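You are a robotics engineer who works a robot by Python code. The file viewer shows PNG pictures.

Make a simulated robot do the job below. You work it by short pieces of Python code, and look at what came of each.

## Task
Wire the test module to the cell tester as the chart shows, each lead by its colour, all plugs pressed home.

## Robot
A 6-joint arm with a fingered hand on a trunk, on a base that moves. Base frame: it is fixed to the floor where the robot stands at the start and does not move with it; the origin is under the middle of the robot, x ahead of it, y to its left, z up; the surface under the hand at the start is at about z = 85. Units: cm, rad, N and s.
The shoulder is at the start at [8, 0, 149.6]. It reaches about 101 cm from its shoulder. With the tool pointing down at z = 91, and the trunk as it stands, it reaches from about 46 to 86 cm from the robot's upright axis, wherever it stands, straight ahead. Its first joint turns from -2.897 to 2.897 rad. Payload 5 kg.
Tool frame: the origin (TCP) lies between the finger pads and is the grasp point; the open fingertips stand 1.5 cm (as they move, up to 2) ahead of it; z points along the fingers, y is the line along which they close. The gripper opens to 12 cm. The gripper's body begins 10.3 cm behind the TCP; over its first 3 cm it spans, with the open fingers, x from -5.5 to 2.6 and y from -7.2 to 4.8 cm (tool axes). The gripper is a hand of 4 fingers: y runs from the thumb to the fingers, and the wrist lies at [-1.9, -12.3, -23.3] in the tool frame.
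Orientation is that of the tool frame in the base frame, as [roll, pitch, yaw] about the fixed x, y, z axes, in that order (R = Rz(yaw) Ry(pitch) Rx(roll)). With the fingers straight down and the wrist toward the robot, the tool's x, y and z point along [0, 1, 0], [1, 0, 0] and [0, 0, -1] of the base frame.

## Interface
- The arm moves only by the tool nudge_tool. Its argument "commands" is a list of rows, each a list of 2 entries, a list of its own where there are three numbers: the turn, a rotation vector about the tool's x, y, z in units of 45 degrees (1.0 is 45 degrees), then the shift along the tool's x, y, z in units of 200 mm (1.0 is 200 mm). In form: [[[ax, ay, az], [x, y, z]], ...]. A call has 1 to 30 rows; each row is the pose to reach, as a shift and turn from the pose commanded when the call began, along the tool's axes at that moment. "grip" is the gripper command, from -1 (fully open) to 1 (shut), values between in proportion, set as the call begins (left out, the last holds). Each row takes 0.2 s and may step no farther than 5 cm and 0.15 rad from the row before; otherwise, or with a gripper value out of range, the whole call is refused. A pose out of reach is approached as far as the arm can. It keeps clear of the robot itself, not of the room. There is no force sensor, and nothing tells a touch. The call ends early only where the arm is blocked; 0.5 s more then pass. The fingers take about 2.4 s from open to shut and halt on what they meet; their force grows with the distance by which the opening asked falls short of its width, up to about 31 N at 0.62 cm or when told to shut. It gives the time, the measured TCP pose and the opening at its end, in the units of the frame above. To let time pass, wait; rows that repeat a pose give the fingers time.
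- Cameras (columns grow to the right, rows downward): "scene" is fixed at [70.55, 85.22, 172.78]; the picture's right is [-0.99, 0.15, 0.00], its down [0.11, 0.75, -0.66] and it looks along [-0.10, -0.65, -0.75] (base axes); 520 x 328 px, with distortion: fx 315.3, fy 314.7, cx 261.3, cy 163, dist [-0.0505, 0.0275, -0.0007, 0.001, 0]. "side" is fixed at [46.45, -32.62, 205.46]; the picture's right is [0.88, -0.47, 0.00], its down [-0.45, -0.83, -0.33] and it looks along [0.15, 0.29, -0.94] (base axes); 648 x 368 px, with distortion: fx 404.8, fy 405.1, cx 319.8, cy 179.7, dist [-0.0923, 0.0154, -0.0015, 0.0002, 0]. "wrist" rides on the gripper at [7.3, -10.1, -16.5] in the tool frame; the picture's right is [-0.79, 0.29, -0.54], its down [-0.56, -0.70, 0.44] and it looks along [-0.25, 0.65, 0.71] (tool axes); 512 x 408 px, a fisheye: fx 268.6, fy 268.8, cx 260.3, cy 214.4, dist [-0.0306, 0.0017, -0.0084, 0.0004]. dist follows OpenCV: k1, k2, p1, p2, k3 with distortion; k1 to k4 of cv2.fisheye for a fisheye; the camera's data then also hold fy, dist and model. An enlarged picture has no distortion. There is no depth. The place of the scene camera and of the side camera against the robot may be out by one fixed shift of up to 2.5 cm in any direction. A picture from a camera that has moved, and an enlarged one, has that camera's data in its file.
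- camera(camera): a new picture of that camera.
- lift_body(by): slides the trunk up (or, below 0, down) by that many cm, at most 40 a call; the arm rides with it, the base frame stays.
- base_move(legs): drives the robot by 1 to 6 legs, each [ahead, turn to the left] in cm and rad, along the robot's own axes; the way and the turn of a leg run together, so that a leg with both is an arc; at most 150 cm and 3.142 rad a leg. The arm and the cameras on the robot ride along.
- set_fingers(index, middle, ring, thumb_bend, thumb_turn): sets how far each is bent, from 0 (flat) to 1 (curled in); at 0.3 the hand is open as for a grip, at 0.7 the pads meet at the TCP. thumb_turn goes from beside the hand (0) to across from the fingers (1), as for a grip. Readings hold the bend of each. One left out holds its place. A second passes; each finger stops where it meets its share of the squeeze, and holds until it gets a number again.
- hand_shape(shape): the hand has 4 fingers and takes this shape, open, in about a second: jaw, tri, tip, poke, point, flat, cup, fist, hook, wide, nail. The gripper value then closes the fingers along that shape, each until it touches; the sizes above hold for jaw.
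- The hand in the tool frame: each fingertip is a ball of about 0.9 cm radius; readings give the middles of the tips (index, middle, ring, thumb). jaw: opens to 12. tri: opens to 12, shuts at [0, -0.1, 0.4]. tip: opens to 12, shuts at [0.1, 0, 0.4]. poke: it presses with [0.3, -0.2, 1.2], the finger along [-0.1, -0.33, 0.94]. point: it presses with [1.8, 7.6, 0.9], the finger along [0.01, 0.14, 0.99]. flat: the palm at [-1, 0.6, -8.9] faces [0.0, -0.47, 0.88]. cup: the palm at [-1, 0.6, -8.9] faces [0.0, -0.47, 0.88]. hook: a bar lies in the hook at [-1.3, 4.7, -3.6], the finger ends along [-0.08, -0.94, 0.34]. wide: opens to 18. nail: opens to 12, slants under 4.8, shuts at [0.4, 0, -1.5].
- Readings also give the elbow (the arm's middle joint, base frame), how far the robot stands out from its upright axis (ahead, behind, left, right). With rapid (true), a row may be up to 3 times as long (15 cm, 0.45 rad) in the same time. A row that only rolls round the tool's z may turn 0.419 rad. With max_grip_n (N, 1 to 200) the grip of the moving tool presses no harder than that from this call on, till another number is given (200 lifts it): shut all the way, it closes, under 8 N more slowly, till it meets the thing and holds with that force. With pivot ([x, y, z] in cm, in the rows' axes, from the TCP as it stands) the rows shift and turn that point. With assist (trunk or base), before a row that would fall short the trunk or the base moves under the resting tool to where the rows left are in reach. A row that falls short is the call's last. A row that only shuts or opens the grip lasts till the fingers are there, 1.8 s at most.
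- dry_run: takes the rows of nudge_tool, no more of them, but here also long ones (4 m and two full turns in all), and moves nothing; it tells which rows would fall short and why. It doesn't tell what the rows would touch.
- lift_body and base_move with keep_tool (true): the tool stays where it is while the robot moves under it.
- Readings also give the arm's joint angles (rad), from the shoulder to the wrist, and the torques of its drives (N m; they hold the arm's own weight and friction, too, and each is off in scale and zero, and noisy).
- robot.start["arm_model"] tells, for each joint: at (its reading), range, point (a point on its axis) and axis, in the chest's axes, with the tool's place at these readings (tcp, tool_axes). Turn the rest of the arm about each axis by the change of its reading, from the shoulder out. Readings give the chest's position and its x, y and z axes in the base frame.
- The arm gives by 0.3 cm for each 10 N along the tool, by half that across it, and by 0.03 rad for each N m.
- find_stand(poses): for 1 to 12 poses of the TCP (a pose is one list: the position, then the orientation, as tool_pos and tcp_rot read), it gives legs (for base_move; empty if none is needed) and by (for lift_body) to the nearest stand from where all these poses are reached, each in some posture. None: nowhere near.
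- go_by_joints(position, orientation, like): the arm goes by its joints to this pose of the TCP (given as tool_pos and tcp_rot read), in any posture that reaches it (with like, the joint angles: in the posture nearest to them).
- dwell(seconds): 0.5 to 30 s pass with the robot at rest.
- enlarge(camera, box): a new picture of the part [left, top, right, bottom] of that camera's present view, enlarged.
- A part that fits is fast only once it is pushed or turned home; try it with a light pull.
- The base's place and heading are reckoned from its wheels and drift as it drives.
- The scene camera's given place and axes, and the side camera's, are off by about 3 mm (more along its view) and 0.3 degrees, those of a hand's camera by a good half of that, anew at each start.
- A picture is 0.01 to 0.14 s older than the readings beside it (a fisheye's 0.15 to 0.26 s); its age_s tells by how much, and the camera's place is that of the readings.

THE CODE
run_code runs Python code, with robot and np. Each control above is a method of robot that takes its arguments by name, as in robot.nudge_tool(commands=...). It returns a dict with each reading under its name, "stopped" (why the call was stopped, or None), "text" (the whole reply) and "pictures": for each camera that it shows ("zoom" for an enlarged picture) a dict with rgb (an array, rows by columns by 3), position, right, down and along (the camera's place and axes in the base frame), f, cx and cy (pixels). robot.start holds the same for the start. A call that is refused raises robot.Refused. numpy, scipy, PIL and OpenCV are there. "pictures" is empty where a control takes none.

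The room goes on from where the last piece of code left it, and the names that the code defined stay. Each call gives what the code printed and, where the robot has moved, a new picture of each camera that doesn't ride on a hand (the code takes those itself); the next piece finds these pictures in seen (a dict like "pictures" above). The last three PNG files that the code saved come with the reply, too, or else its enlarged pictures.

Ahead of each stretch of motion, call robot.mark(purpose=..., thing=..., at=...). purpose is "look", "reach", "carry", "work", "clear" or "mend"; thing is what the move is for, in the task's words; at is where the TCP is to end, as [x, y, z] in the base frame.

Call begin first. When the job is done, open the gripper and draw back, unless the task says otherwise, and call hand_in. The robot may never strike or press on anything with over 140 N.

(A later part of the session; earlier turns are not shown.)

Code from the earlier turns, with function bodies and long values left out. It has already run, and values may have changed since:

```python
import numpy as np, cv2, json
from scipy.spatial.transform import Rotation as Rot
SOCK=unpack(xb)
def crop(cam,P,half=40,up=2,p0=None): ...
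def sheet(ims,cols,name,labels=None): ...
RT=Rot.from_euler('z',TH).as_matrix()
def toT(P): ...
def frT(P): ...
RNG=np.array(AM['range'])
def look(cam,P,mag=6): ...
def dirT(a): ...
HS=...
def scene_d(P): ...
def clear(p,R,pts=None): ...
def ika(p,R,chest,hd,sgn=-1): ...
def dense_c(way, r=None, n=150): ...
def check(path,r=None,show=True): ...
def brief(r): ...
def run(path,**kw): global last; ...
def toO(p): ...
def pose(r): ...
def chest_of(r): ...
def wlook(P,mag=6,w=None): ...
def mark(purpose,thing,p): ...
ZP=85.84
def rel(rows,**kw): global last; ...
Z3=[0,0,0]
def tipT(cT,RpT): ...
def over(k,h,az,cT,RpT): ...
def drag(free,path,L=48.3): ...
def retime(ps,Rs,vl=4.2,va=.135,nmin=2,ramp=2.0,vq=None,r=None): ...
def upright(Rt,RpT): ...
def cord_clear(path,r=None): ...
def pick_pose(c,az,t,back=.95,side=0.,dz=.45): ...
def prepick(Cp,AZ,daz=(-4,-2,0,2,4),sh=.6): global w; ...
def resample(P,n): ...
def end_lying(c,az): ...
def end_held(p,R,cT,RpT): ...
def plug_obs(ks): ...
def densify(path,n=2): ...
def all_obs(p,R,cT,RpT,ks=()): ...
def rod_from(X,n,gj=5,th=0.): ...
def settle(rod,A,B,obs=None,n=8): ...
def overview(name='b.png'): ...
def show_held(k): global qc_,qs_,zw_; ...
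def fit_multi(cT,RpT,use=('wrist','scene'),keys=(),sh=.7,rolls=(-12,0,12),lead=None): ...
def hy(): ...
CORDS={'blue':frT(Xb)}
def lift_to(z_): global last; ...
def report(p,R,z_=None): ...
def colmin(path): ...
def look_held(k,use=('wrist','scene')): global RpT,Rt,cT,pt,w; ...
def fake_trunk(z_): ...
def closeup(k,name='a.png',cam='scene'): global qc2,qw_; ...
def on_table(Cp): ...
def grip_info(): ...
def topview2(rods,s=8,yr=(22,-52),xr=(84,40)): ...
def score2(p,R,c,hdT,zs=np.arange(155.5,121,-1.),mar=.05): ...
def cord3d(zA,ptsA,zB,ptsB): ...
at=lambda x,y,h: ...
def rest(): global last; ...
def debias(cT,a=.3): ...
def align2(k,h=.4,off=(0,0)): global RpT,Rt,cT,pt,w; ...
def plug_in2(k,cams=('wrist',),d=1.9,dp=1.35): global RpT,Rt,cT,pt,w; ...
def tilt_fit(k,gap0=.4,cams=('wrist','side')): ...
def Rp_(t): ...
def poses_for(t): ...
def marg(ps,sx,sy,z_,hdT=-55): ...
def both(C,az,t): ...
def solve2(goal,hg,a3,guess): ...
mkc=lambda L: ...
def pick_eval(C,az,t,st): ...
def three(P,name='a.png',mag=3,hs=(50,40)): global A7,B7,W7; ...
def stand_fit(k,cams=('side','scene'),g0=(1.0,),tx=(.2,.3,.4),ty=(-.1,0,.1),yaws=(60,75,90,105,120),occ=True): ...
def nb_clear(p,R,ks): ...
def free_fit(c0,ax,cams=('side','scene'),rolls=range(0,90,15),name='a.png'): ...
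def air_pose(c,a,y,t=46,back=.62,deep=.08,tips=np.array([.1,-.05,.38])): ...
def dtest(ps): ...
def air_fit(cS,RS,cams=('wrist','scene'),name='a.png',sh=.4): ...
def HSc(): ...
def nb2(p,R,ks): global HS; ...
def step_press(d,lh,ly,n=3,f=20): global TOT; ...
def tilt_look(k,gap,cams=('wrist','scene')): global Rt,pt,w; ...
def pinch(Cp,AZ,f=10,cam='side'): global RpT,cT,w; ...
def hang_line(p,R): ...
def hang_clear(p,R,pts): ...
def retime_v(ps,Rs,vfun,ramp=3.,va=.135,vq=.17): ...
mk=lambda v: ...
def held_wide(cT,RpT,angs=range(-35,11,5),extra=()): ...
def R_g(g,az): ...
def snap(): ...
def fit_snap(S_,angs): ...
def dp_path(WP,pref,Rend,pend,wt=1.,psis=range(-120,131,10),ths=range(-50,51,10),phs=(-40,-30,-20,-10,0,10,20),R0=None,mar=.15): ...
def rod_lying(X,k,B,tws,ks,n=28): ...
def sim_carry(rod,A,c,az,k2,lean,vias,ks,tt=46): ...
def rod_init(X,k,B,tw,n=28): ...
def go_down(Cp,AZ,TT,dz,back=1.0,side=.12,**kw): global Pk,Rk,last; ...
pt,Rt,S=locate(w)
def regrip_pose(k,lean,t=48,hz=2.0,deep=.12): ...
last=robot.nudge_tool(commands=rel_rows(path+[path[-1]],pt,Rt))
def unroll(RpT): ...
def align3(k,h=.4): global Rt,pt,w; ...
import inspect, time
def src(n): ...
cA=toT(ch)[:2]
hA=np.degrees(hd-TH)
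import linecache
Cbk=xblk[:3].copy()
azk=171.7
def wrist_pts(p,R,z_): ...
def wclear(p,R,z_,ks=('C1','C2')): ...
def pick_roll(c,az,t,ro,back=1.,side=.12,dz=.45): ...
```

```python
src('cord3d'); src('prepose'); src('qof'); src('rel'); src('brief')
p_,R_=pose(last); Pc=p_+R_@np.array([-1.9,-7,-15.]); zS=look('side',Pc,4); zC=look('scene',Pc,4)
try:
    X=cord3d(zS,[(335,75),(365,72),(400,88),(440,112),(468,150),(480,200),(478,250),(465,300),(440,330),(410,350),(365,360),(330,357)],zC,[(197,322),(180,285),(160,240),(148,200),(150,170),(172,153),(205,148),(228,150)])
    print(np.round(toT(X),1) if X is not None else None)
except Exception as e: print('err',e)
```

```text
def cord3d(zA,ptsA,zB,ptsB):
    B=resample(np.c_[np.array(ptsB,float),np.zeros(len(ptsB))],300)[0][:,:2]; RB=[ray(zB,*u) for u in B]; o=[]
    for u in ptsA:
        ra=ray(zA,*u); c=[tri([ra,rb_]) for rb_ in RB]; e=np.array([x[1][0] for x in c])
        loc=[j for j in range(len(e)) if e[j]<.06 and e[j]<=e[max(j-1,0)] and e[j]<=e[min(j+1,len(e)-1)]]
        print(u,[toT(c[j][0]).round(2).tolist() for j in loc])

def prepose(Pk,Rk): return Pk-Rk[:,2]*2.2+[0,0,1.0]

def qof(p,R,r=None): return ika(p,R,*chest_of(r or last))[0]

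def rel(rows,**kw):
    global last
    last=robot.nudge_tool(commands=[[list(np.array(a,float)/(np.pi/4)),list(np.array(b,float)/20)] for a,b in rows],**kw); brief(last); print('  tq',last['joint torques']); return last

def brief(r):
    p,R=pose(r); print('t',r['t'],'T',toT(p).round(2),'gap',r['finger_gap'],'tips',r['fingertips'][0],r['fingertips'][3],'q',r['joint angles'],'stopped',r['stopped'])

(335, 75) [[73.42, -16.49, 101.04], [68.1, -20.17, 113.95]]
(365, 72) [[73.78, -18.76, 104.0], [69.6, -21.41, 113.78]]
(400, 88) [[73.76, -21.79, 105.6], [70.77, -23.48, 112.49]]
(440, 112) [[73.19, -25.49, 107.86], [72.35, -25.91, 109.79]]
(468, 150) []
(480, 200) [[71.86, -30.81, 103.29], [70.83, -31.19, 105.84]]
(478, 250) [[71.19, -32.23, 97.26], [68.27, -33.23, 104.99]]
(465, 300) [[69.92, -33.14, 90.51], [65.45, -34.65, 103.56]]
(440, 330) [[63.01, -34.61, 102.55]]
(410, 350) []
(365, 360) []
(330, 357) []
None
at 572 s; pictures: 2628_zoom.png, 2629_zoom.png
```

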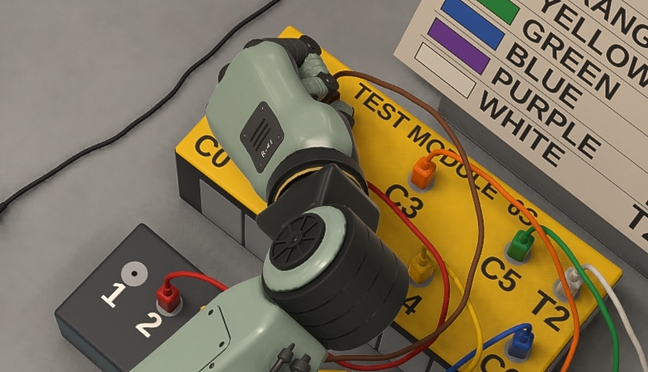

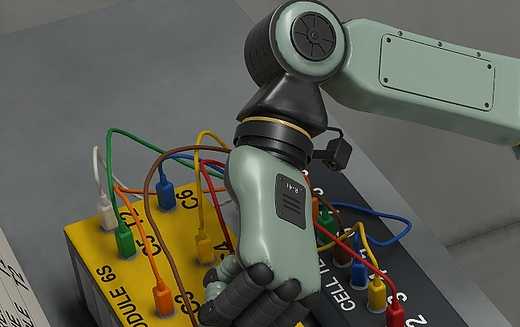

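```python
CORDS['brown']=resample(np.array([(73.35,-16.2,98.7),(73.4,-16.5,101),(73.8,-18.8,104),(73.8,-21.8,105.6),(73.2,-25.5,106.8),(70.8,-31.2,105.8),(68.3,-33.2,105),(65.4,-34.6,103.6),(63,-34.6,102.5),(59,-32.5,100.5),(56,-29,98),(54.8,-27.5,95)]),30)[0]@RT.T
p_,R_=pose(last); Pk,Rk=pick_roll(Cbk,azk+7,41,-3); print(wclear(Pk,Rk,146.3))
pre=Pk+frT((.3,.3,2.6)); pa=Pk+frT((.6,2.0,7)); print(wclear(pre,Rk,146.3),wclear(pa,Rk,146.3))
out=retime(*dense_c([(p_-R_[:,2]*2.4+[0,0,.1],R_),(p_+frT((-2.8,1.6,4.2)),R_)]),vl=2.2,ramp=1.5); check(out); cord_clear(out)
real=last; f_=dict(last); f_['tool_pos']=list(toO(out[-1][0])); last=f_; last=fake_trunk(146.3)
try:
    V=dp_path([(64,-5,106),(56,2,101)],[(90,-22),(89,20)],Rk,pa,psis=range(50,131,10))
    ps,Rs=dense_c(V+[(pa,Rk),(pre,Rk)],n=300); path=retime(ps,Rs,vl=3.6,va=.145,vq=.2,ramp=2.5); check(path); cord_clear(path); print(colmin(path))
    print([min(v for k,v in wclear(p,R,146.3).items() if k!='m') for p,R in path]); print([toT(p).round(0).tolist() for p,R in path])
finally: last=real
```

```text
{'m': 0.13, 'mod': 0.91, 'palm': 2.35, 'C1': 1.09, 'C2': 3.82}
{'m': 0.06, 'mod': 3.21, 'palm': 3.28, 'C1': 2.27, 'C2': 5.54} {'m': -0.01, 'mod': 7.89, 'palm': 7.34, 'C1': 7.01, 'C2': 9.37}
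rows 4 joint margin 0.50 at 3 max dq 0.07 {'table': 12.1, 'mod': 2.4, 'tes': 11.1, 'chart': 12.8, 'arm': 13.0} q end [-0.62  0.25  0.    1.89  0.82 -1.51 -1.82]
  cord brown [1, 2, 2, 2]
  cord red [0, 1, 3, 4]
   (64, -5, 106) (90, -20, -20) [-0.7   0.35  0.    1.76  1.06 -1.77 -1.48]
   (56, 2, 101) (90, 20, -30) [-0.79  0.34  0.    1.47  1.24 -1.83 -1.03]
rows 18 joint margin -0.01 at 14 max dq 0.14 {'table': 3.2, 'mod': 3.3, 'tes': 7.0, 'chart': 15.9, 'arm': 6.7} q end [-0.96  0.54  0.    0.92  0.76 -1.94 -1.05]
10.7
[15.65, 16.15, 16.2, 15.98, 15.54, 15.3, 14.58, 13.09, 11.16, 8.72, 7.94, 8.62, 8.28, 7.52, 7.06, 5.02, 2.92, 2.27]
[[70.0, -14.0, 106.0], [69.0, -12.0, 106.0], [67.0, -10.0, 106.0], [66.0, -7.0, 106.0], [64.0, -5.0, 106.0], [63.0, -4.0, 106.0], [61.0, -2.0, 105.0], [59.0, -0.0, 104.0], [58.0, 1.0, 103.0], [56.0, 2.0, 102.0], [55.0, 2.0, 100.0], [55.0, 2.0, 99.0], [54.0, 3.0, 98.0], [53.0, 3.0, 96.0], [53.0, 3.0, 94.0], [52.0, 2.0, 91.0], [52.0, 1.0, 90.0], [52.0, 1.0, 89.0]]
at 572 s; pictures: none, as the robot has not moved
```

```python
ZTK=147.8; pa=Pk+frT((1.5,1.6,5.8)); print(wclear(Pk,Rk,ZTK),wclear(pre,Rk,ZTK),wclear(pa,Rk,ZTK))
out=retime(*dense_c([(p_-R_[:,2]*2.4+[0,0,.1],R_),(p_+frT((-2.8,1.8,3.2)),R_)]),vl=2.2,ramp=1.5); check(out); cord_clear(out)
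def plan_in():
    V=dp_path([(64,-5,104.5),(57,1.5,99.5)],[(90,-22),(89,20)],Rk,pa,psis=range(50,131,10))
    ps,Rs=dense_c(V+[(pa,Rk),(pre,Rk)],n=300); path=retime(ps,Rs,vl=3.6,va=.145,vq=.2,ramp=2.5); m=check(path); cord_clear(path); print(colmin(path))
    print([min(v for k,v in wclear(p,R,ZTK).items() if k!='m') for p,R in path]); return path,m
real=last; f_=dict(last); f_['tool_pos']=list(toO(out[-1][0])); last=f_; last=fake_trunk(ZTK)
try: path,m=plan_in()
finally: last=real
```

```text
{'m': 0.18, 'mod': 0.91, 'palm': 2.35, 'C1': 1.21, 'C2': 3.91} {'m': 0.11, 'mod': 3.21, 'palm': 3.28, 'C1': 2.14, 'C2': 5.68} {'m': 0.06, 'mod': 6.64, 'palm': 6.21, 'C1': 5.53, 'C2': 8.53}
rows 4 joint margin 0.52 at 2 max dq 0.07 {'table': 12.1, 'mod': 2.4, 'tes': 11.1, 'chart': 12.7, 'arm': 12.9} q end [-0.63  0.24  0.    1.88  0.82 -1.49 -1.83]
  cord brown [1, 2, 2, 2]
  cord red [0, 1, 3, 3]
   (64, -5, 104.5) (90, -20, -10) [-0.77  0.31  0.    1.81  0.86 -1.75 -1.46]
   (57, 1.5, 99.5) (90, 10, -20) [-0.83  0.33  0.    1.54  1.05 -1.82 -1.17]
rows 16 joint margin 0.05 at 12 max dq 0.17 {'table': 3.2, 'mod': 3.3, 'tes': 7.0, 'chart': 15.9, 'arm': 6.7} q end [-0.96  0.55  0.    0.85  0.74 -1.9  -1.09]
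10.6
[16.07, 16.52, 16.83, 16.78, 16.47, 15.82, 14.5, 12.56, 10.59, 10.3, 9.18, 7.57, 6.18, 4.67, 2.72, 2.14]
at 572 s; pictures: none, as the robot has not moved
```

```python
mark('clear','brown lead, plug in C1',out[-1][0]); run([(p_-[0,0,.1],R_)]*3+out,grip=.65,max_grip_n=8)
if not last['stopped']:
    mark('reach','black lead, near plug',Pk); lift_to(ZTK); path,m=plan_in(); t_=dtest(path); print(t_)
    if m>.02:
        run(path,grip=.55); rest(); print(last['joint torques'])
        Cp,AZ=prepick(Cbk,azk,daz=range(-6,7,2),sh=.9); print(toT(on_table(Cp)),toT(Cbk)); overview('b.png')
```

```text
t 574.7 T [ 70.1  -14.02 100.53] gap 2.18 tips [0.1, 1.97, 0.53] [0.03, -2.11, 0.4] q [-0.632, 0.237, 0.0, 1.881, 0.817, -1.485, -1.831] stopped None
  err [-0.01  0.05  0.16] [ 0.    -0.001  0.001]
t 576.0 T [ 70.05 -14.18 106.11] gap 2.18 tips [0.1, 1.97, 0.53] [0.06, -2.11, 0.33] q [-0.63, 0.236, 0.0, 1.878, 0.82, -1.484, -1.836] stopped None
   (64, -5, 104.5) (90, -20, -10) [-0.77  0.31  0.    1.81  0.86 -1.75 -1.46]
   (57, 1.5, 99.5) (90, 10, -20) [-0.83  0.33  0.    1.54  1.05 -1.82 -1.17]
rows 16 joint margin 0.05 at 12 max dq 0.17 {'table': 3.2, 'mod': 3.3, 'tes': 7.0, 'chart': 15.9, 'arm': 6.7} q end [-0.96  0.55  0.    0.85  0.74 -1.9  -1.09]
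10.6
[16.04, 16.5, 16.82, 16.78, 16.47, 15.84, 14.53, 12.58, 10.6, 10.3, 9.19, 7.58, 6.19, 4.67, 2.73, 2.14]
every row is in reach
t 579.7 T [52.25  1.23 88.98] gap 2.66 tips [0.06, 2.2, 0.5] [0.0, -2.32, 0.45] q [-0.963, 0.557, 0.0, 0.848, 0.749, -1.897, -1.093] stopped None
  err [-0.01  0.24  0.09] [0.006 0.    0.   ]
[0.07, 21.58, -0.6, 8.46, 1.68, -0.9, 0.07]
lying T [51.2   0.59 85.82] az 172.9 rms 0.67 score 0.63
[51.209  0.579 85.84 ] [50.95   0.588 85.84 ]
at 580 s; pictures: scene, side, a.png, b.png
```

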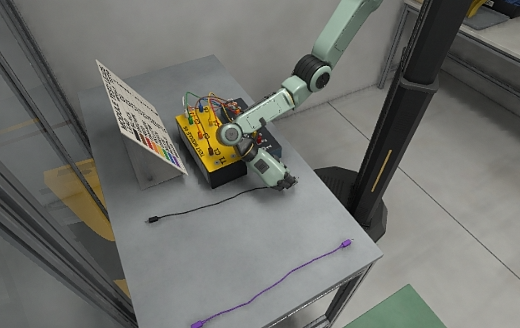

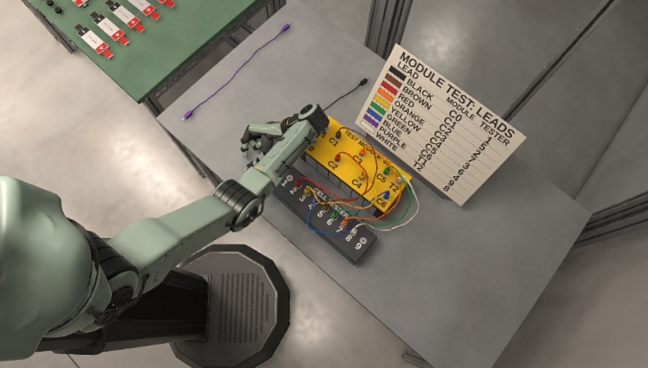

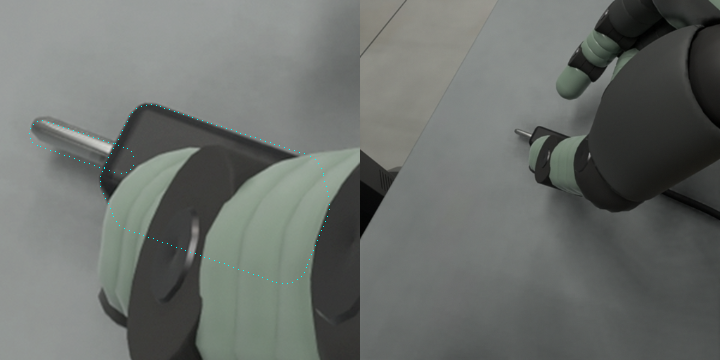

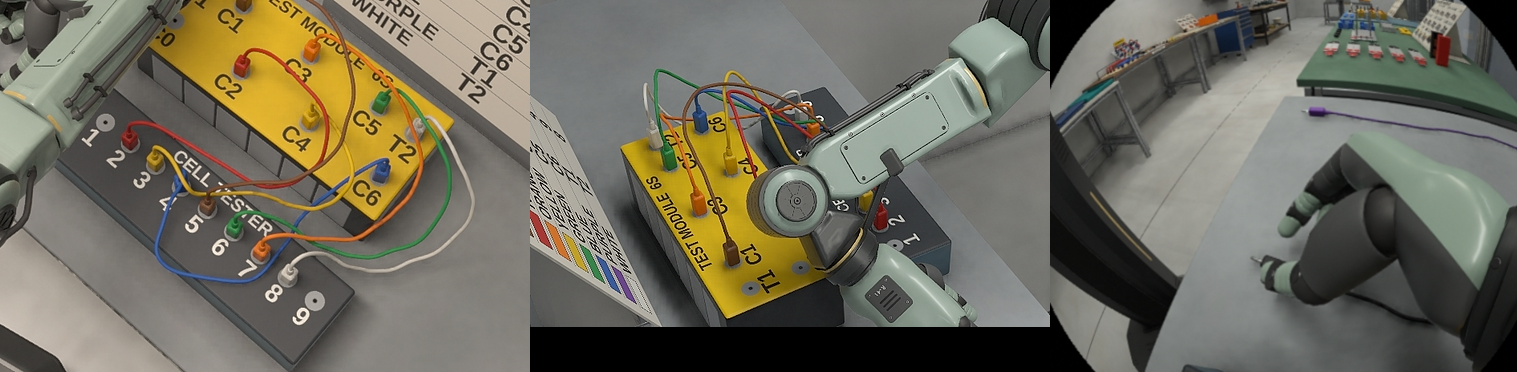

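```python
Cp=on_table(Cp); Pk,Rk=pick_roll(Cp,azk+7,41,-3,back=.95,side=.05,dz=.5); print(wclear(Pk,Rk,ZTK))
p_,R_=pose(last); mid=Pk+(p_-Pk)*.3; mid[2]+=.15
run(retime(*dense_c([(mid,Rk),(Pk,Rk)]),vl=1.1,ramp=1.6)+[(Pk,Rk)]); print(last['joint torques']); e=pose(last)[0][2]-Pk[2]; print(e)
p_,R_=pose(last); zc=look('scene',p_+[0,0,1.],6); zf=look('scene',frT([65,-9,96]),6); zw=wlook(p_+R_@np.array([.5,0,.8]),6)
sheet([(255*(z['rgb'][:327,:510]/255.)**.75).astype(np.uint8) for z in (zc,zf)]+[zw['rgb'][40:367,:510]],3,'a.png')
```

```text
{'m': 0.17, 'mod': 0.9, 'palm': 2.28, 'C1': 1.0, 'C2': 3.91}
t 581.3 T [52.38  0.77 86.51] gap 2.69 tips [0.06, 2.2, 0.5] [0.0, -2.32, 0.45] q [-0.955, 0.597, 0.0, 0.7, 0.719, -1.826, -1.171] stopped None
  err [0.22 0.16 0.17] [0.    0.002 0.002]
[-0.05, 21.25, -0.67, 7.4, 1.09, -0.54, -0.08]
0.1700000000000017
at 581 s; pictures: scene, side, a.png
```

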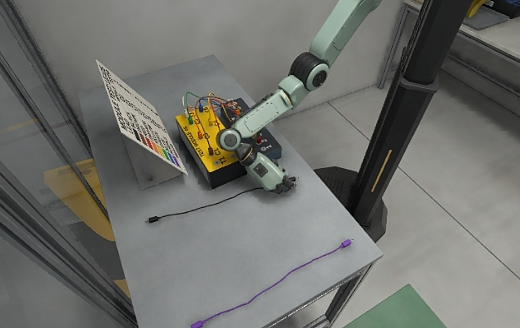

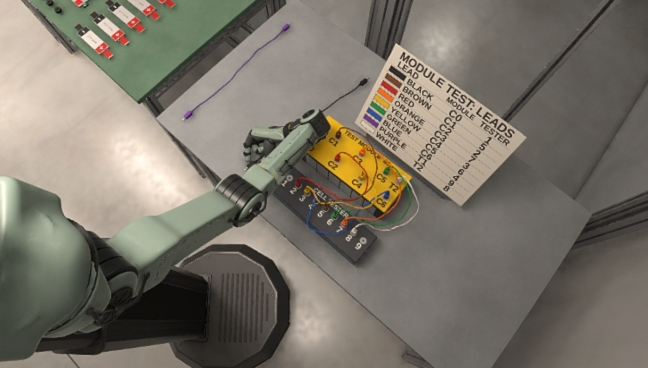

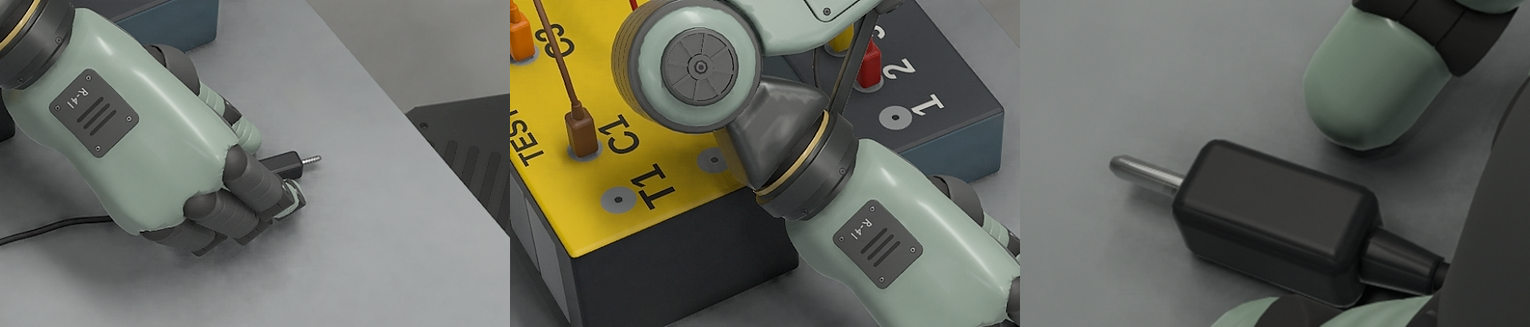

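```python
p_,R_=pose(last); rel([(Z3,R_.T@frT([-.15,-.05,.03]))]*2,grip=1,max_grip_n=10); rest(); brief(last); print(last['joint torques'])
S1=snap(); c_,R2,im=fit_snap(S1,(36,44,52)); q=crop('scene',p_,44,5); sheet([im,q['rgb'][:510,:510]],2,'a.png')
```

```text
t 582.1 T [52.14  0.56 86.49] gap 1.1 tips [0.21, 1.53, 0.47] [0.01, -1.65, 0.41] q [-0.955, 0.588, 0.0, 0.717, 0.721, -1.831, -1.168] stopped None
  tq [0.49, 19.89, -0.81, 6.97, 0.57, -0.59, -0.05]
t 582.6 T [52.08  0.61 86.53] gap 1.26 tips [0.23, 1.51, 0.53] [0.01, -1.47, 0.3] q [-0.955, 0.586, 0.0, 0.717, 0.719, -1.831, -1.166] stopped None
[0.11, 20.41, -0.53, 7.75, 1.07, -0.65, 0.02]
t 582.6 [0.21 0.11 1.21] pitch 41.2 yaw 2.1 roll -1.7 rms 0.61 sc 0.67 tips [[-0.28, -1.56, 0.23], [-0.71, 1.41, 0.34]]
at 583 s; pictures: scene, side, a.png
```

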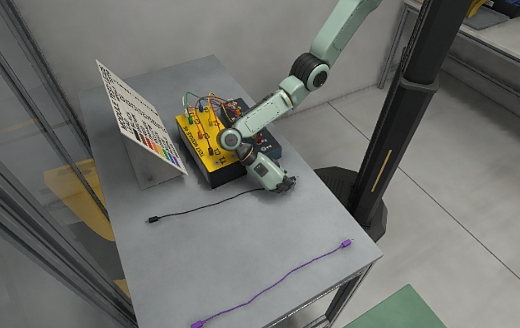

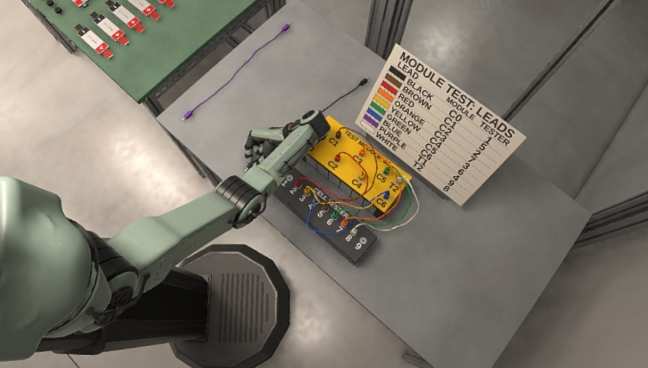

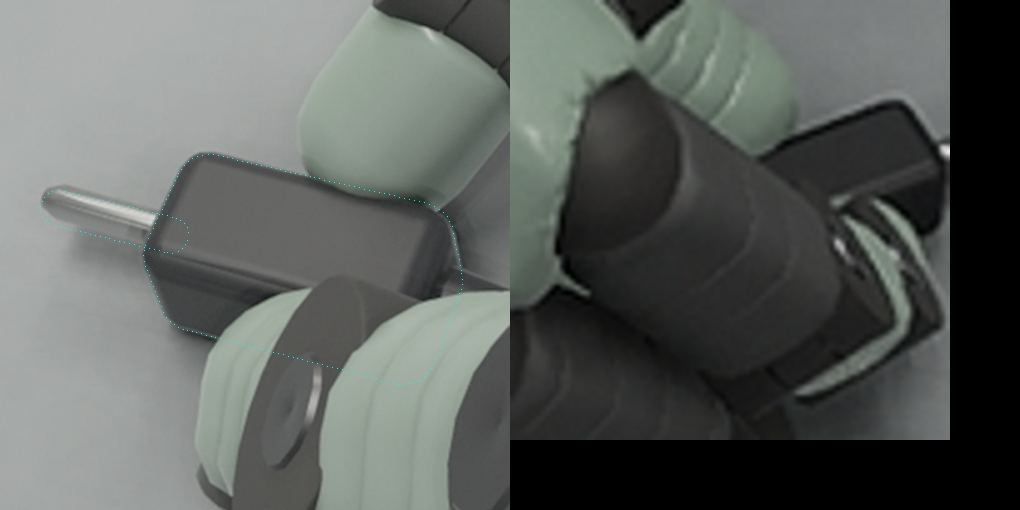

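```python
cT,RpT=debias(c_),R2; p_,R_=pose(last); pe,Re=over('1',1.8,180,cT,RpT); print(report(*over('1',-1.4,180,cT,RpT)),nb2(*over('1',-1.4,180,cT,RpT),['2','3']))
for l in (140,160,170): print(l,report(*over('1',-1.4,l,cT,RpT)),nb2(*over('1',-1.4,l,cT,RpT),['2','3']))
pa=pe+frT((-.3,1.5,4.))
V=dp_path([(49.5,6,93.5),(46,12,98),(49,2,101.5)],[(85,25),(85,0),(88,-35)],Re,pa,psis=range(40,131,10))
ps,Rs=dense_c([(p_+frT((0,.3,2.)),R_)]+V+[(pa,Re),(pe,Re)],n=300); path=retime(ps,Rs,vl=3.,va=.14,vq=.2,ramp=2.5); m=check(path); cord_clear(path); print(colmin(path),dtest(path[:30]),len(path))
print([min(v for k,v in wclear(p,R,ZTK).items() if k!='m') for p,R in path])
for L in (43,45,47): print(L,drag(frT([98.6,-6.8,0]),path,L))
for P,az in (((87,-2),-22),((87,-2),0),((85,-1),-20),((89,-3),-15),((89,-3),5)):
    v=pick_pose(frT([*P,ZP]),az,46,back=1.); print(P,az,score2(*v,cA,hA),report(*v,138))
```

```text
q [-0.59 -0.26  0.    2.03  0.85 -1.24 -2.19] m 0.53 col 2.4 {'table': 7.5, 'mod': 8.6, 'tes': 1.6, 'chart': 28.4, 'arm': 17.8}{'blue': 7.3, 'white': 21.0, 'green': 13.9, 'orange': 17.3, 'brown': 10.6, 'red': 1.1, 'yellow': 3.9} {'2': 0.37, '3': 3.58}
140 q [-1.13 -0.35  0.    2.1  -0.26 -0.79 -0.81] m 0.47 col 3.6 {'table': 7.5, 'mod': 6.7, 'tes': 1.6, 'chart': 26.8, 'arm': 19.7}{'blue': 8.9, 'white': 23.1, 'green': 15.9, 'orange': 19.5, 'brown': 12.5, 'red': 2.5, 'yellow': 5.5} {'2': 1.24, '3': 4.71}
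160 q [-0.83 -0.36  0.    2.1   0.47 -0.86 -1.69] m 0.46 col 0.8 {'table': 7.5, 'mod': 7.7, 'tes': 1.6, 'chart': 27.7, 'arm': 19.4}{'blue': 8.3, 'white': 22.4, 'green': 15.2, 'orange': 18.8, 'brown': 11.8, 'red': 1.9, 'yellow': 4.9} {'2': 0.8, '3': 4.3}
170 q [-0.69 -0.32  0.    2.08  0.71 -1.04 -1.99] m 0.49 col 1.0 {'table': 7.5, 'mod': 8.2, 'tes': 1.6, 'chart': 28.2, 'arm': 18.7}{'blue': 7.8, 'white': 21.9, 'green': 14.7, 'orange': 18.2, 'brown': 11.3, 'red': 1.5, 'yellow': 4.4} {'2': 0.62, '3': 3.99}
   (49.5, 6, 93.5) (90, 20, -10) [-1.    0.24  0.    1.53  0.9  -1.81 -1.04]
   (46, 12, 98) (100, 0, -20) [-1.11  0.1   0.    1.82  1.   -1.68 -1.23]
   (49, 2, 101.5) (100, -30, -10) [-0.92 -0.08  0.    2.18  0.87 -1.63 -1.63]
rows 21 joint margin 0.09 at 2 max dq 0.20 {'table': 1.4, 'mod': 1.8, 'tes': 4.8, 'chart': 15.2, 'arm': 4.9} q end [-0.59 -0.25  0.    2.12  0.83 -1.3  -2.12]
  cord brown [3, 4, 6, 9, 13, 16, 19, 22, 23, 25, 25, 25, 25, 24, 22, 20, 17, 14, 12, 11, 11]
  cord red [6, 7, 8, 9, 11, 12, 14, 16, 18, 20, 21, 20, 18, 15, 13, 10, 8, 5, 3, 2, 1]
2.7 every row is in reach 21
[1.1, 1.99, 4.07, 6.56, 9.35, 12.34, 14.84, 17.2, 18.94, 21.41, 22.57, 22.96, 23.26, 23.13, 22.34, 21.12, 19.99, 19.01, 17.46, 16.22, 15.83]
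43 (array([84.4, -3. ]), -21)
45 (array([86.4, -3.4]), -21)
47 (array([88.5, -3.8]), -20)
(87, -2) -22 121-121 q [-1.34  1.    0.    0.21 -0.98 -1.47  2.99] m -3.16 col 9.8 {'table': 0.7, 'mod': 5.5, 'tes': 18.8, 'chart': 10.4, 'arm': 11.6}{'blue': 30.3, 'white': 35.5, 'green': 31.2, 'orange': 22.6, 'brown': 14.7, 'red': 21.3, 'yellow': 27.9}
(87, -2) 0 122-139 q [-1.3   0.74  0.    0.67 -1.   -1.23  2.59] m 0.21 col 9.7 {'table': 0.7, 'mod': 2.6, 'tes': 17.2, 'chart': 8.8, 'arm': 11.6}{'blue': 27.6, 'white': 32.8, 'green': 28.5, 'orange': 20.0, 'brown': 12.4, 'red': 18.7, 'yellow': 25.4}
(85, -1) -20 121-127 q [-1.37  0.99  0.    0.21 -0.98 -1.46  2.99] m -2.14 col 9.5 {'table': 0.7, 'mod': 5.5, 'tes': 17.4, 'chart': 11.4, 'arm': 11.6}{'blue': 29.5, 'white': 35.9, 'green': 31.6, 'orange': 22.9, 'brown': 14.7, 'red': 21.0, 'yellow': 26.9}
(89, -3) -15 121-125 q [-1.31  0.99  0.    0.21 -1.02 -1.35  2.92] m -2.43 col 10.1 {'table': 0.7, 'mod': 4.4, 'tes': 19.5, 'chart': 8.9, 'arm': 11.6}{'blue': 30.0, 'white': 34.1, 'green': 29.8, 'orange': 21.4, 'brown': 14.0, 'red': 20.6, 'yellow': 27.8}
(89, -3) 5 122-140 q [-1.26  0.72  0.    0.7  -0.99 -1.13  2.5 ] m 0.24 col 10.1 {'table': 0.7, 'mod': 1.2, 'tes': 18.1, 'chart': 7.2, 'arm': 10.9}{'blue': 28.1, 'white': 31.5, 'green': 27.2, 'orange': 19.0, 'brown': 12.1, 'red': 18.5, 'yellow': 25.4}
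at 583 s; pictures: scene, side
```

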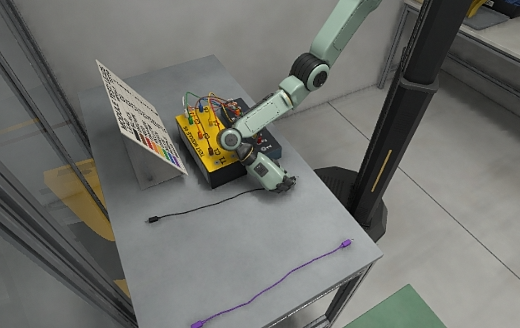

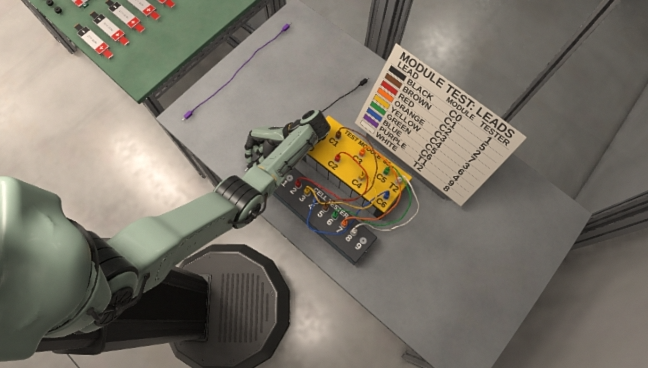

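```python
for P in ((83,-3.5),(85,-4),(87,-4.5),(89,-5),(91,-5.5),(85,-2.5),(87,-3)):
    o=[]
    for az in (-20,-15,-10,-5,0,5,10):
        v=pick_pose(frT([*P,ZP]),az,46,back=1.); o.append('%d: %s mod %.1f'%(az,score2(*v,cA,hA),clear(*v)['mod']))
    print(P,' | '.join(o))
print(RNG)
```

```text
(83, -3.5) -20: 121-134 mod 2.5 | -15: 121-137 mod 2.2 | -10: 123-140 mod 1.8 | -5: 124-143 mod 1.4 | 0: 125-145 mod 1.0 | 5: 126-148 mod 0.3 | 10: 126-149 mod -0.4
(85, -4) -20: 121-131 mod 2.6 | -15: 121-135 mod 2.3 | -10: 121-138 mod 1.7 | -5: 123-141 mod 1.1 | 0: 125-143 mod 0.6 | 5: 126-146 mod -0.2 | 10: 126-147 mod -0.9
(87, -4.5) -20: 121-127 mod 3.0 | -15: 121-131 mod 2.4 | -10: 121-135 mod 1.7 | -5: 121-138 mod 0.9 | 0: 123-141 mod 0.2 | 5: 125-143 mod -0.5 | 10: 126-145 mod -1.4
(89, -5) -20: 121-122 mod 3.3 | -15: 121-128 mod 2.6 | -10: 121-132 mod 1.8 | -5: 121-136 mod 0.9 | 0: 121-139 mod 0.1 | 5: 123-141 mod -0.5 | 10: 124-143 mod -0.6
(91, -5.5) -20: --- mod 3.8 | -15: 121-123 mod 2.9 | -10: 121-128 mod 2.2 | -5: 121-132 mod 1.6 | 0: 121-136 mod 1.2 | 5: 121-138 mod 1.1 | 10: 124-141 mod 0.7
(85, -2.5) -20: 121-129 mod 4.0 | -15: 121-133 mod 3.6 | -10: 121-137 mod 3.2 | -5: 122-140 mod 2.6 | 0: 124-142 mod 2.1 | 5: 125-145 mod 1.3 | 10: 126-147 mod 0.6
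(87, -3) -20: 121-125 mod 4.3 | -15: 121-130 mod 3.8 | -10: 121-134 mod 3.2 | -5: 121-137 mod 2.4 | 0: 122-140 mod 1.7 | 5: 124-143 mod 1.0 | 10: 125-145 mod 0.1
[[-2.862  2.862]
 [-1.152  2.164]
 [ 0.     0.   ]
 [ 0.035  2.566]
 [-2.862  2.862]
 [-2.007  2.007]
 [-3.002  3.002]]
at 583 s; pictures: none, as the robot has not moved
```

```python
KS=['2','3','4','5','6','7','8','C1','C2','C3','C4','C5','C6','T2']
def first_path(lean):
    pe,Re=over('1',1.8,lean,cT,RpT); pa=pe+frT((-.3,1.5,4.)); d=lean-180
    V=dp_path([(49.5,4.5,93),(45,8.5,98),(49,.5,101.5)],[(85+d*.2,25),(85+d*.5,0),(88+d*.85,-35)],Re,pa,psis=range(20,131,10))
    ps,Rs=dense_c([(p_+frT((0,.3,2.)),R_)]+V+[(pa,Re),(pe,Re)],n=300); return retime(ps,Rs,vl=3.,va=.14,vq=.2,ramp=2.5)
p_,R_=pose(last); res1={}
t0_=time.time()
for lean in (140,180):
    path=first_path(lean); check(path); print(colmin(path)); ps_=[(p_,R_)]+path+[over('1',-1.4,lean,cT,RpT)]
    A=end_held(p_,R_,cT,RpT); B=end_lying((98.6,-6.8),-9); X=np.linspace(A[0],B[0],29); X[:,2]=85.35; X[:,1]+=1.5*np.sin(np.linspace(0,np.pi,29))
    rod=rod_from(X,28); f=np.array([98.6,-6.8]); az=-9.
    for p,R in densify(ps_,2):
        A=end_held(p,R,cT,RpT); H=A[0][2]-ZP; Le=np.sqrt((45.3-4*max(A[1][2],0))**2-H*H); v=f-A[0][:2]
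        if np.linalg.norm(v)>Le: f=A[0][:2]+v/np.linalg.norm(v)*Le; az+=.3*(np.degrees(np.arctan2(v[1],v[0]))-az)
        rod.step(A,end_lying(f,az),all_obs(p,R,cT,RpT,KS),outer=1)
    settle(rod,A,end_lying(f,az),plug_obs(KS),n=6); res1[lean]=(rod,A,f,az); print(lean,f,az,np.degrees(rod.th))
outs=[]
for lean in (140,180):
    rod,A,f,az=res1[lean]; rs=[rod.X]
    for l2 in (80,110,150,180):
        X1,X2,th,hist=sim_carry(rod,A,f,az,'C0',l2,[((82,1,97),az-90+(l2-az)*.2,30),((74,-3,104),az-90+(l2-az)*.6,-10)],KS); rs.append(X2); print(lean,l2,round(th))
    outs.append(topview2(rs,xr=(92,40)))
sheet(outs,2,'a.png'); print(time.time()-t0_)
```

```text
(49.5, 4.5, 93) (80, 20, 0) [-1.03  0.22  0.    1.62  0.75 -1.81 -0.89]
   (45, 8.5, 98) (80, 0, 0) [-1.24  0.03  0.    2.08  0.53 -1.7  -0.81]
   (49, 0.5, 101.5) (60, -20, 0) [-1.23 -0.13  0.    2.34  0.15 -1.5  -0.72]
rows 20 joint margin 0.10 at 2 max dq 0.20 {'table': 1.4, 'mod': 1.8, 'tes': 4.8, 'chart': 15.2, 'arm': 4.9} q end [-1.13 -0.34  0.    2.18 -0.24 -0.88 -0.84]
3.8
140 [85.44  -3.554] -15.38538800604342 26.91201760579747
   (49.5, 4.5, 93) (90, 20, -10) [-0.97  0.24  0.    1.53  0.9  -1.83 -1.07]
   (45, 8.5, 98) (100, 0, -20) [-1.03  0.06  0.    1.87  1.02 -1.75 -1.26]
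   (49, 0.5, 101.5) (100, -30, -10) [-0.87 -0.09  0.    2.18  0.89 -1.66 -1.65]
rows 20 joint margin 0.09 at 2 max dq 0.20 {'table': 1.5, 'mod': 1.8, 'tes': 4.8, 'chart': 15.2, 'arm': 5.0} q end [-0.59 -0.25  0.    2.12  0.83 -1.3  -2.12]
2.7
180 [85.482 -3.493] -15.857408701297482 14.618599764150897
140 80 1
140 110 -6
140 150 -11
140 180 -13
180 80 -7
180 110 -11
180 150 -14
180 180 72
14.190987348556519
at 583 s; pictures: a.png
```

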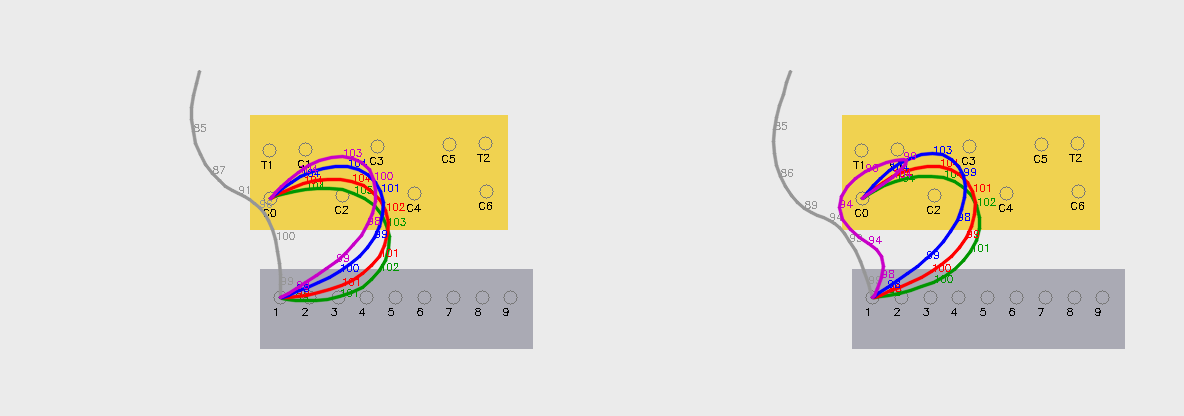

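```python
path=first_path(180); t_=dtest(path); print(t_)
mark('carry','black lead to tester socket 1',path[-1][0]); run(path,grip=1,max_grip_n=12); rest()
look_held('1',('wrist','scene')); grip_info(); overview('b.png')
```

```text
(49.5, 4.5, 93) (90, 20, -10) [-0.97  0.24  0.    1.53  0.9  -1.83 -1.07]
   (45, 8.5, 98) (100, 0, -20) [-1.03  0.06  0.    1.87  1.02 -1.75 -1.26]
   (49, 0.5, 101.5) (100, -30, -10) [-0.87 -0.09  0.    2.18  0.89 -1.66 -1.65]
every row is in reach
t 587.1 T [ 54.16 -13.13  96.41] gap 0.98 tips [0.23, 1.51, 0.53] [0.1, -1.47, 0.27] q [-0.595, -0.25, 0.0, 2.121, 0.819, -1.306, -2.114] stopped None
  err [-0.09 -0.13 -0.03] [-0.007  0.001 -0.001]
locate dT [-0.04  0.13  0.05] [-0.    -0.001  0.002] {'T1': 0.001, 'C0': 0.004, '1': 0.002}
refit c [ 0.34 -0.1   1.02] moved [ 0.04 -0.07  0.06] pitch 41.0 yaw 2.2 rms 0.46 score 0.85
multi c [ 0.3  -0.04  1.09] pitch 36.4 yaw -0.6 roll -5.2 rms 0.58 key err []
tip - socket (T) [-0.26 -0.15  1.76] axis [-0.085 -0.054 -0.995]
model: wrist tip [168. 215.] side back [747. 192.] scene tip ball [1251.  318.]
tips in plug frame [[-0.4, -1.58, 0.27], [-0.63, 1.38, 0.67]]
at 588 s; pictures: scene, side, a.png, b.png
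```

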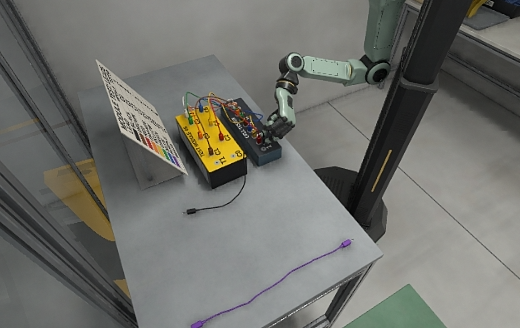

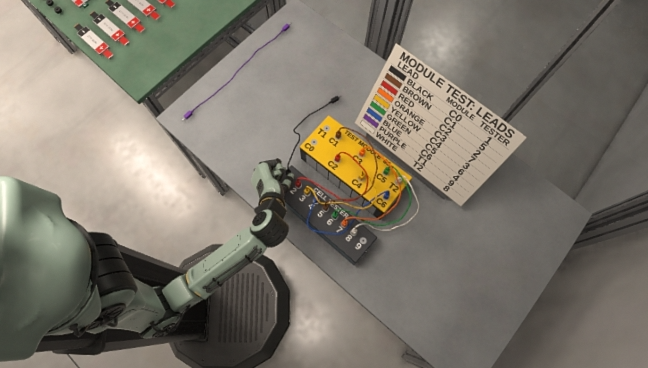

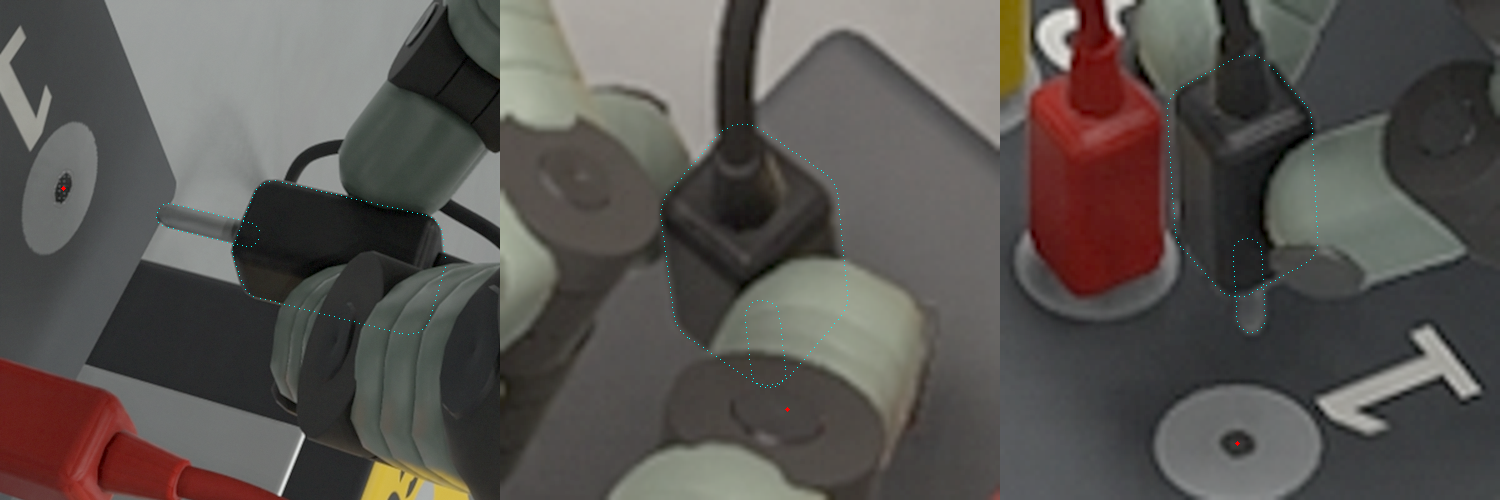

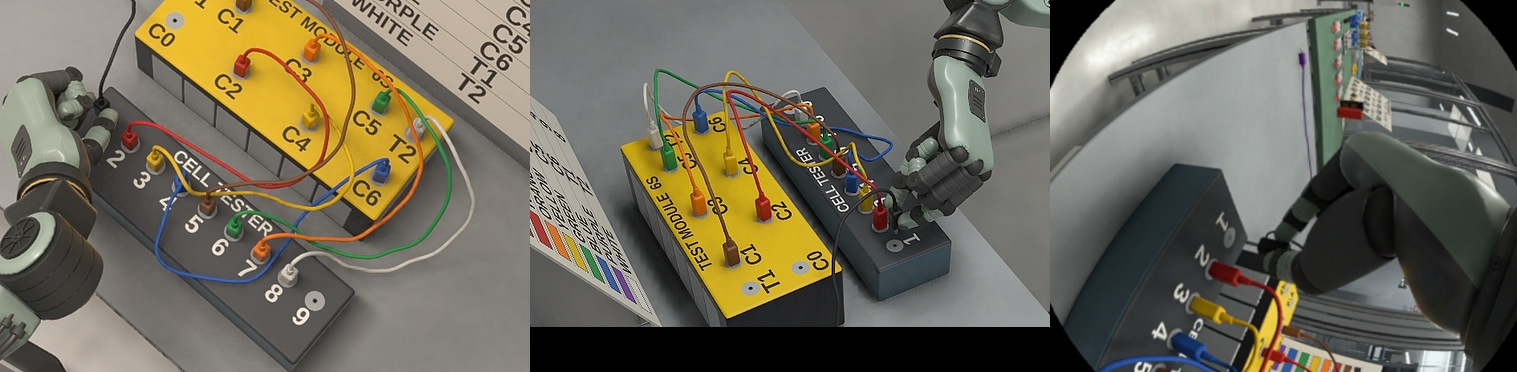

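```python
cT,RpT=fit_multi(cT,RpT,('wrist','side','scene'),rolls=(-5,0,5),sh=.3); show_held('1'); grip_info()
print(report(*over('1',-1.4,180,cT,RpT)),nb2(*over('1',-1.4,180,cT,RpT),['2','3']))
R1=upright(Rt,RpT); p1=SOCK['1']+[0,0,-1.4]-R1@tipT(cT,RpT); print(report(p1,R1),nb2(p1,R1,['2','3']))
```

```text
multi c [ 0.31 -0.06  1.08] pitch 36.9 yaw -0.0 roll -1.0 rms 0.63 key err []
tip - socket (T) [-0.26 -0.14  1.76] axis [-0.077 -0.044 -0.996]
model: wrist tip [168. 215.] side back [748. 191.] scene tip ball [1251.  318.]
tips in plug frame [[-0.39, -1.58, 0.36], [-0.65, 1.4, 0.55]]
q [-0.55 -0.29  0.    2.01  0.95 -1.19 -2.31] m 0.56 col 1.2 {'table': 7.5, 'mod': 8.8, 'tes': 1.7, 'chart': 28.6, 'arm': 17.1}{'blue': 7.3, 'white': 20.7, 'green': 13.9, 'orange': 17.3, 'brown': 10.6, 'red': 1.2, 'yellow': 4.0} {'2': 0.45, '3': 3.6}
q [-0.56 -0.29  0.    2.01  0.95 -1.19 -2.31] m 0.56 col 1.1 {'table': 7.5, 'mod': 8.8, 'tes': 1.7, 'chart': 28.6, 'arm': 17.1}{'blue': 7.3, 'white': 20.8, 'green': 13.9, 'orange': 17.3, 'brown': 10.6, 'red': 1.3, 'yellow': 4.0} {'2': 0.45, '3': 3.61}
at 588 s; pictures: a.png
```

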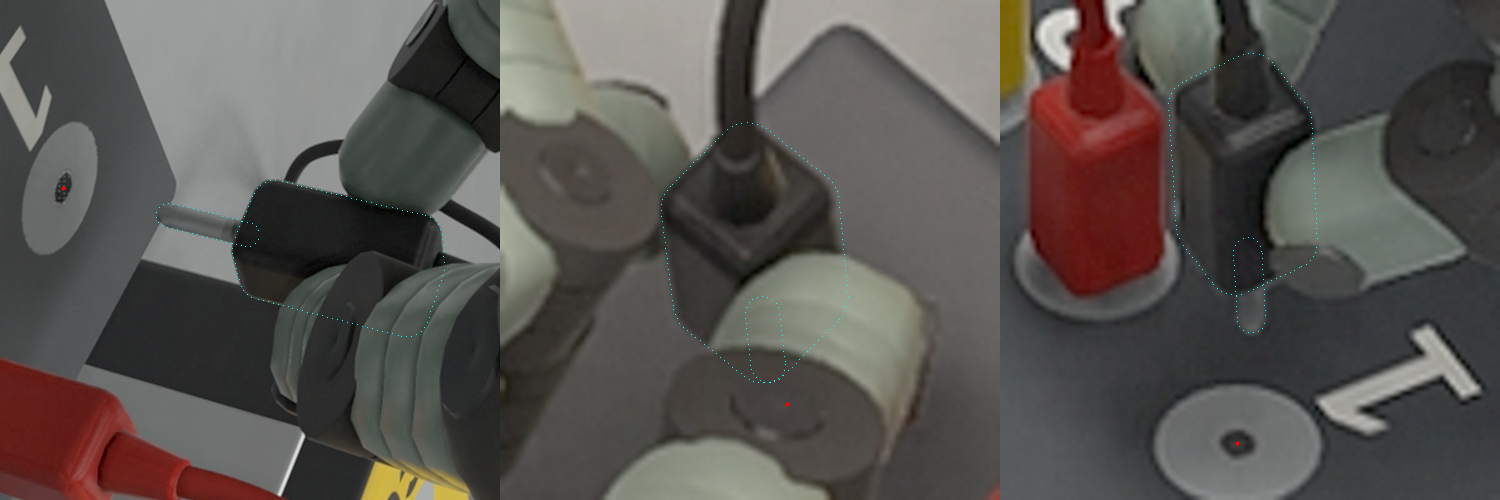

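```python
align3('1')
```

```text
t 588.4 T [ 54.37 -12.89  95.09] gap 0.98 tips [0.23, 1.51, 0.53] [0.1, -1.47, 0.27] q [-0.553, -0.284, 0.0, 2.051, 0.937, -1.222, -2.26] stopped None
  tq [0.31, 5.02, -0.73, 10.58, 1.86, 0.81, 0.2]
locate dT [-0.03 -0.06 -0.13] [-0.  0. -0.] {'1': 0.0}
tip - socket (T) [0.23 0.05 0.3 ] axis [-0.005  0.003 -1.   ]
model: wrist tip [168. 215.] side back [747. 204.] scene tip ball [1253.  317.]
tip - socket [0.23 0.05 0.3 ] axis [-0.005  0.003 -1.   ]
[[0.23, 1.51, 0.53], [0.1, -1.47, 0.27]]
at 589 s; pictures: scene, side, a.png, b.png
```

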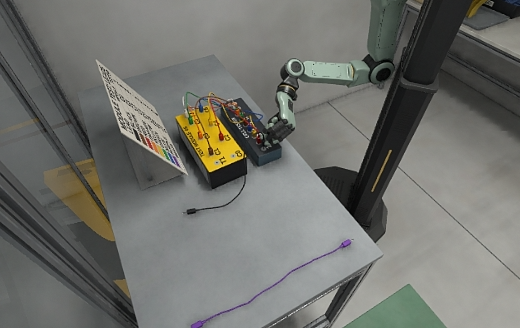

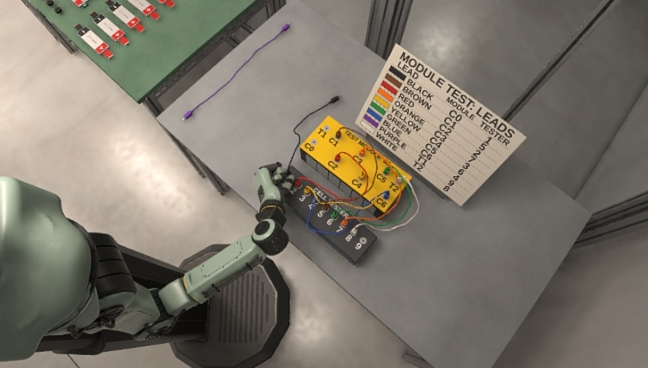

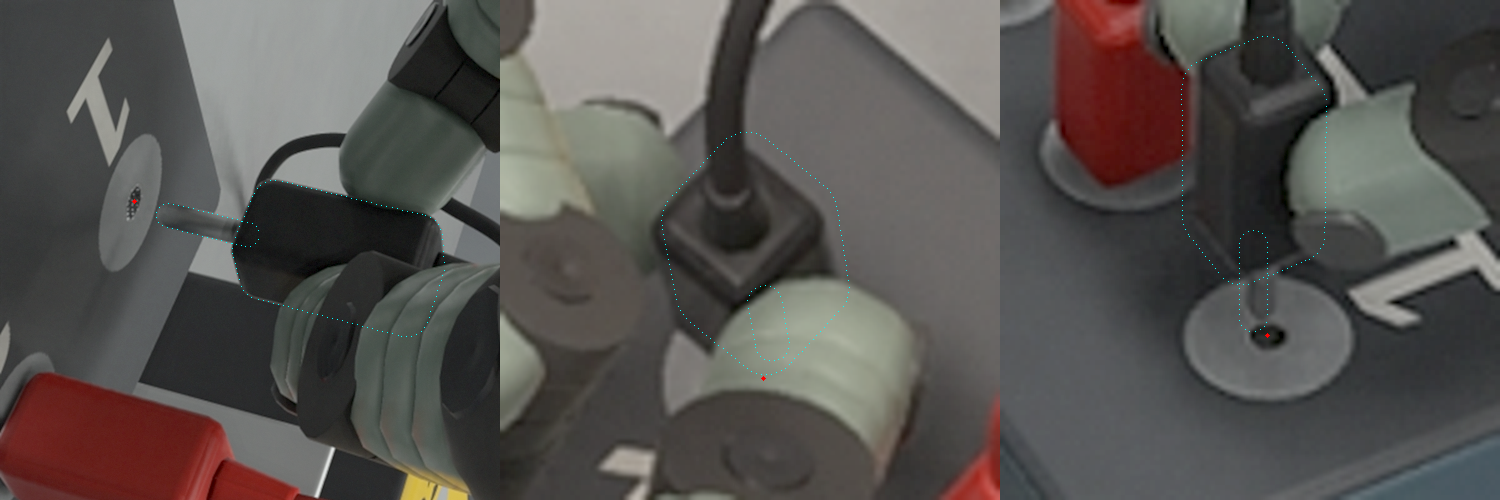

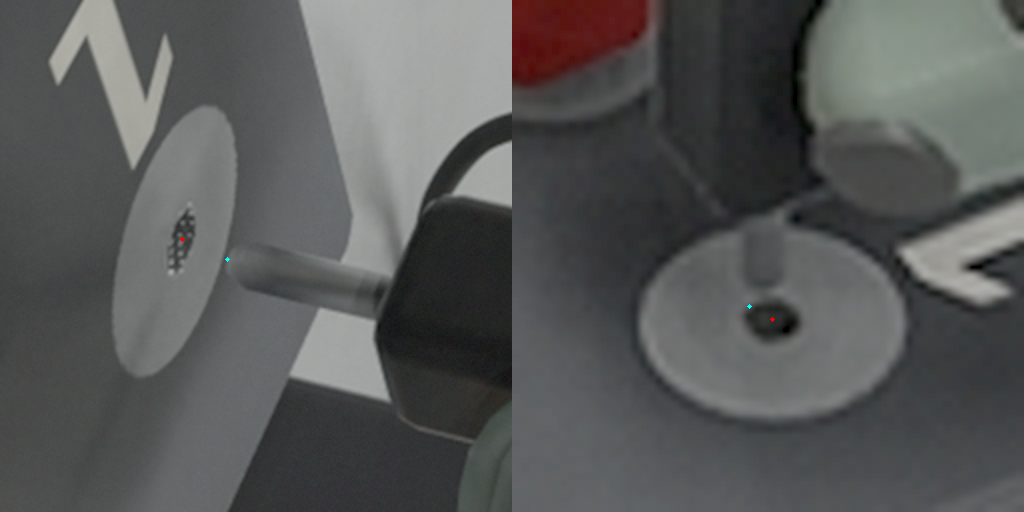

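```python
cT0,RpT0=cT.copy(),RpT.copy()
cT,RpT=fit_multi(cT,RpT,('wrist','side','scene'),rolls=(0,),sh=.35); show_held('1'); closeup('1','b.png')
```

```text
multi c [ 0.37 -0.18  0.88] pitch 37.3 yaw 0.5 roll -1.5 rms 0.59 key err []
tip - socket (T) [ 0.05 -0.05  0.37] axis [ 0.002  0.012 -1.   ]
model: wrist tip [168. 215.] side back [747. 205.] scene tip ball [1252.  312.]
tip - socket [ 0.05 -0.05  0.37] axis [ 0.002  0.012 -1.   ]
at 589 s; pictures: a.png, b.png
```

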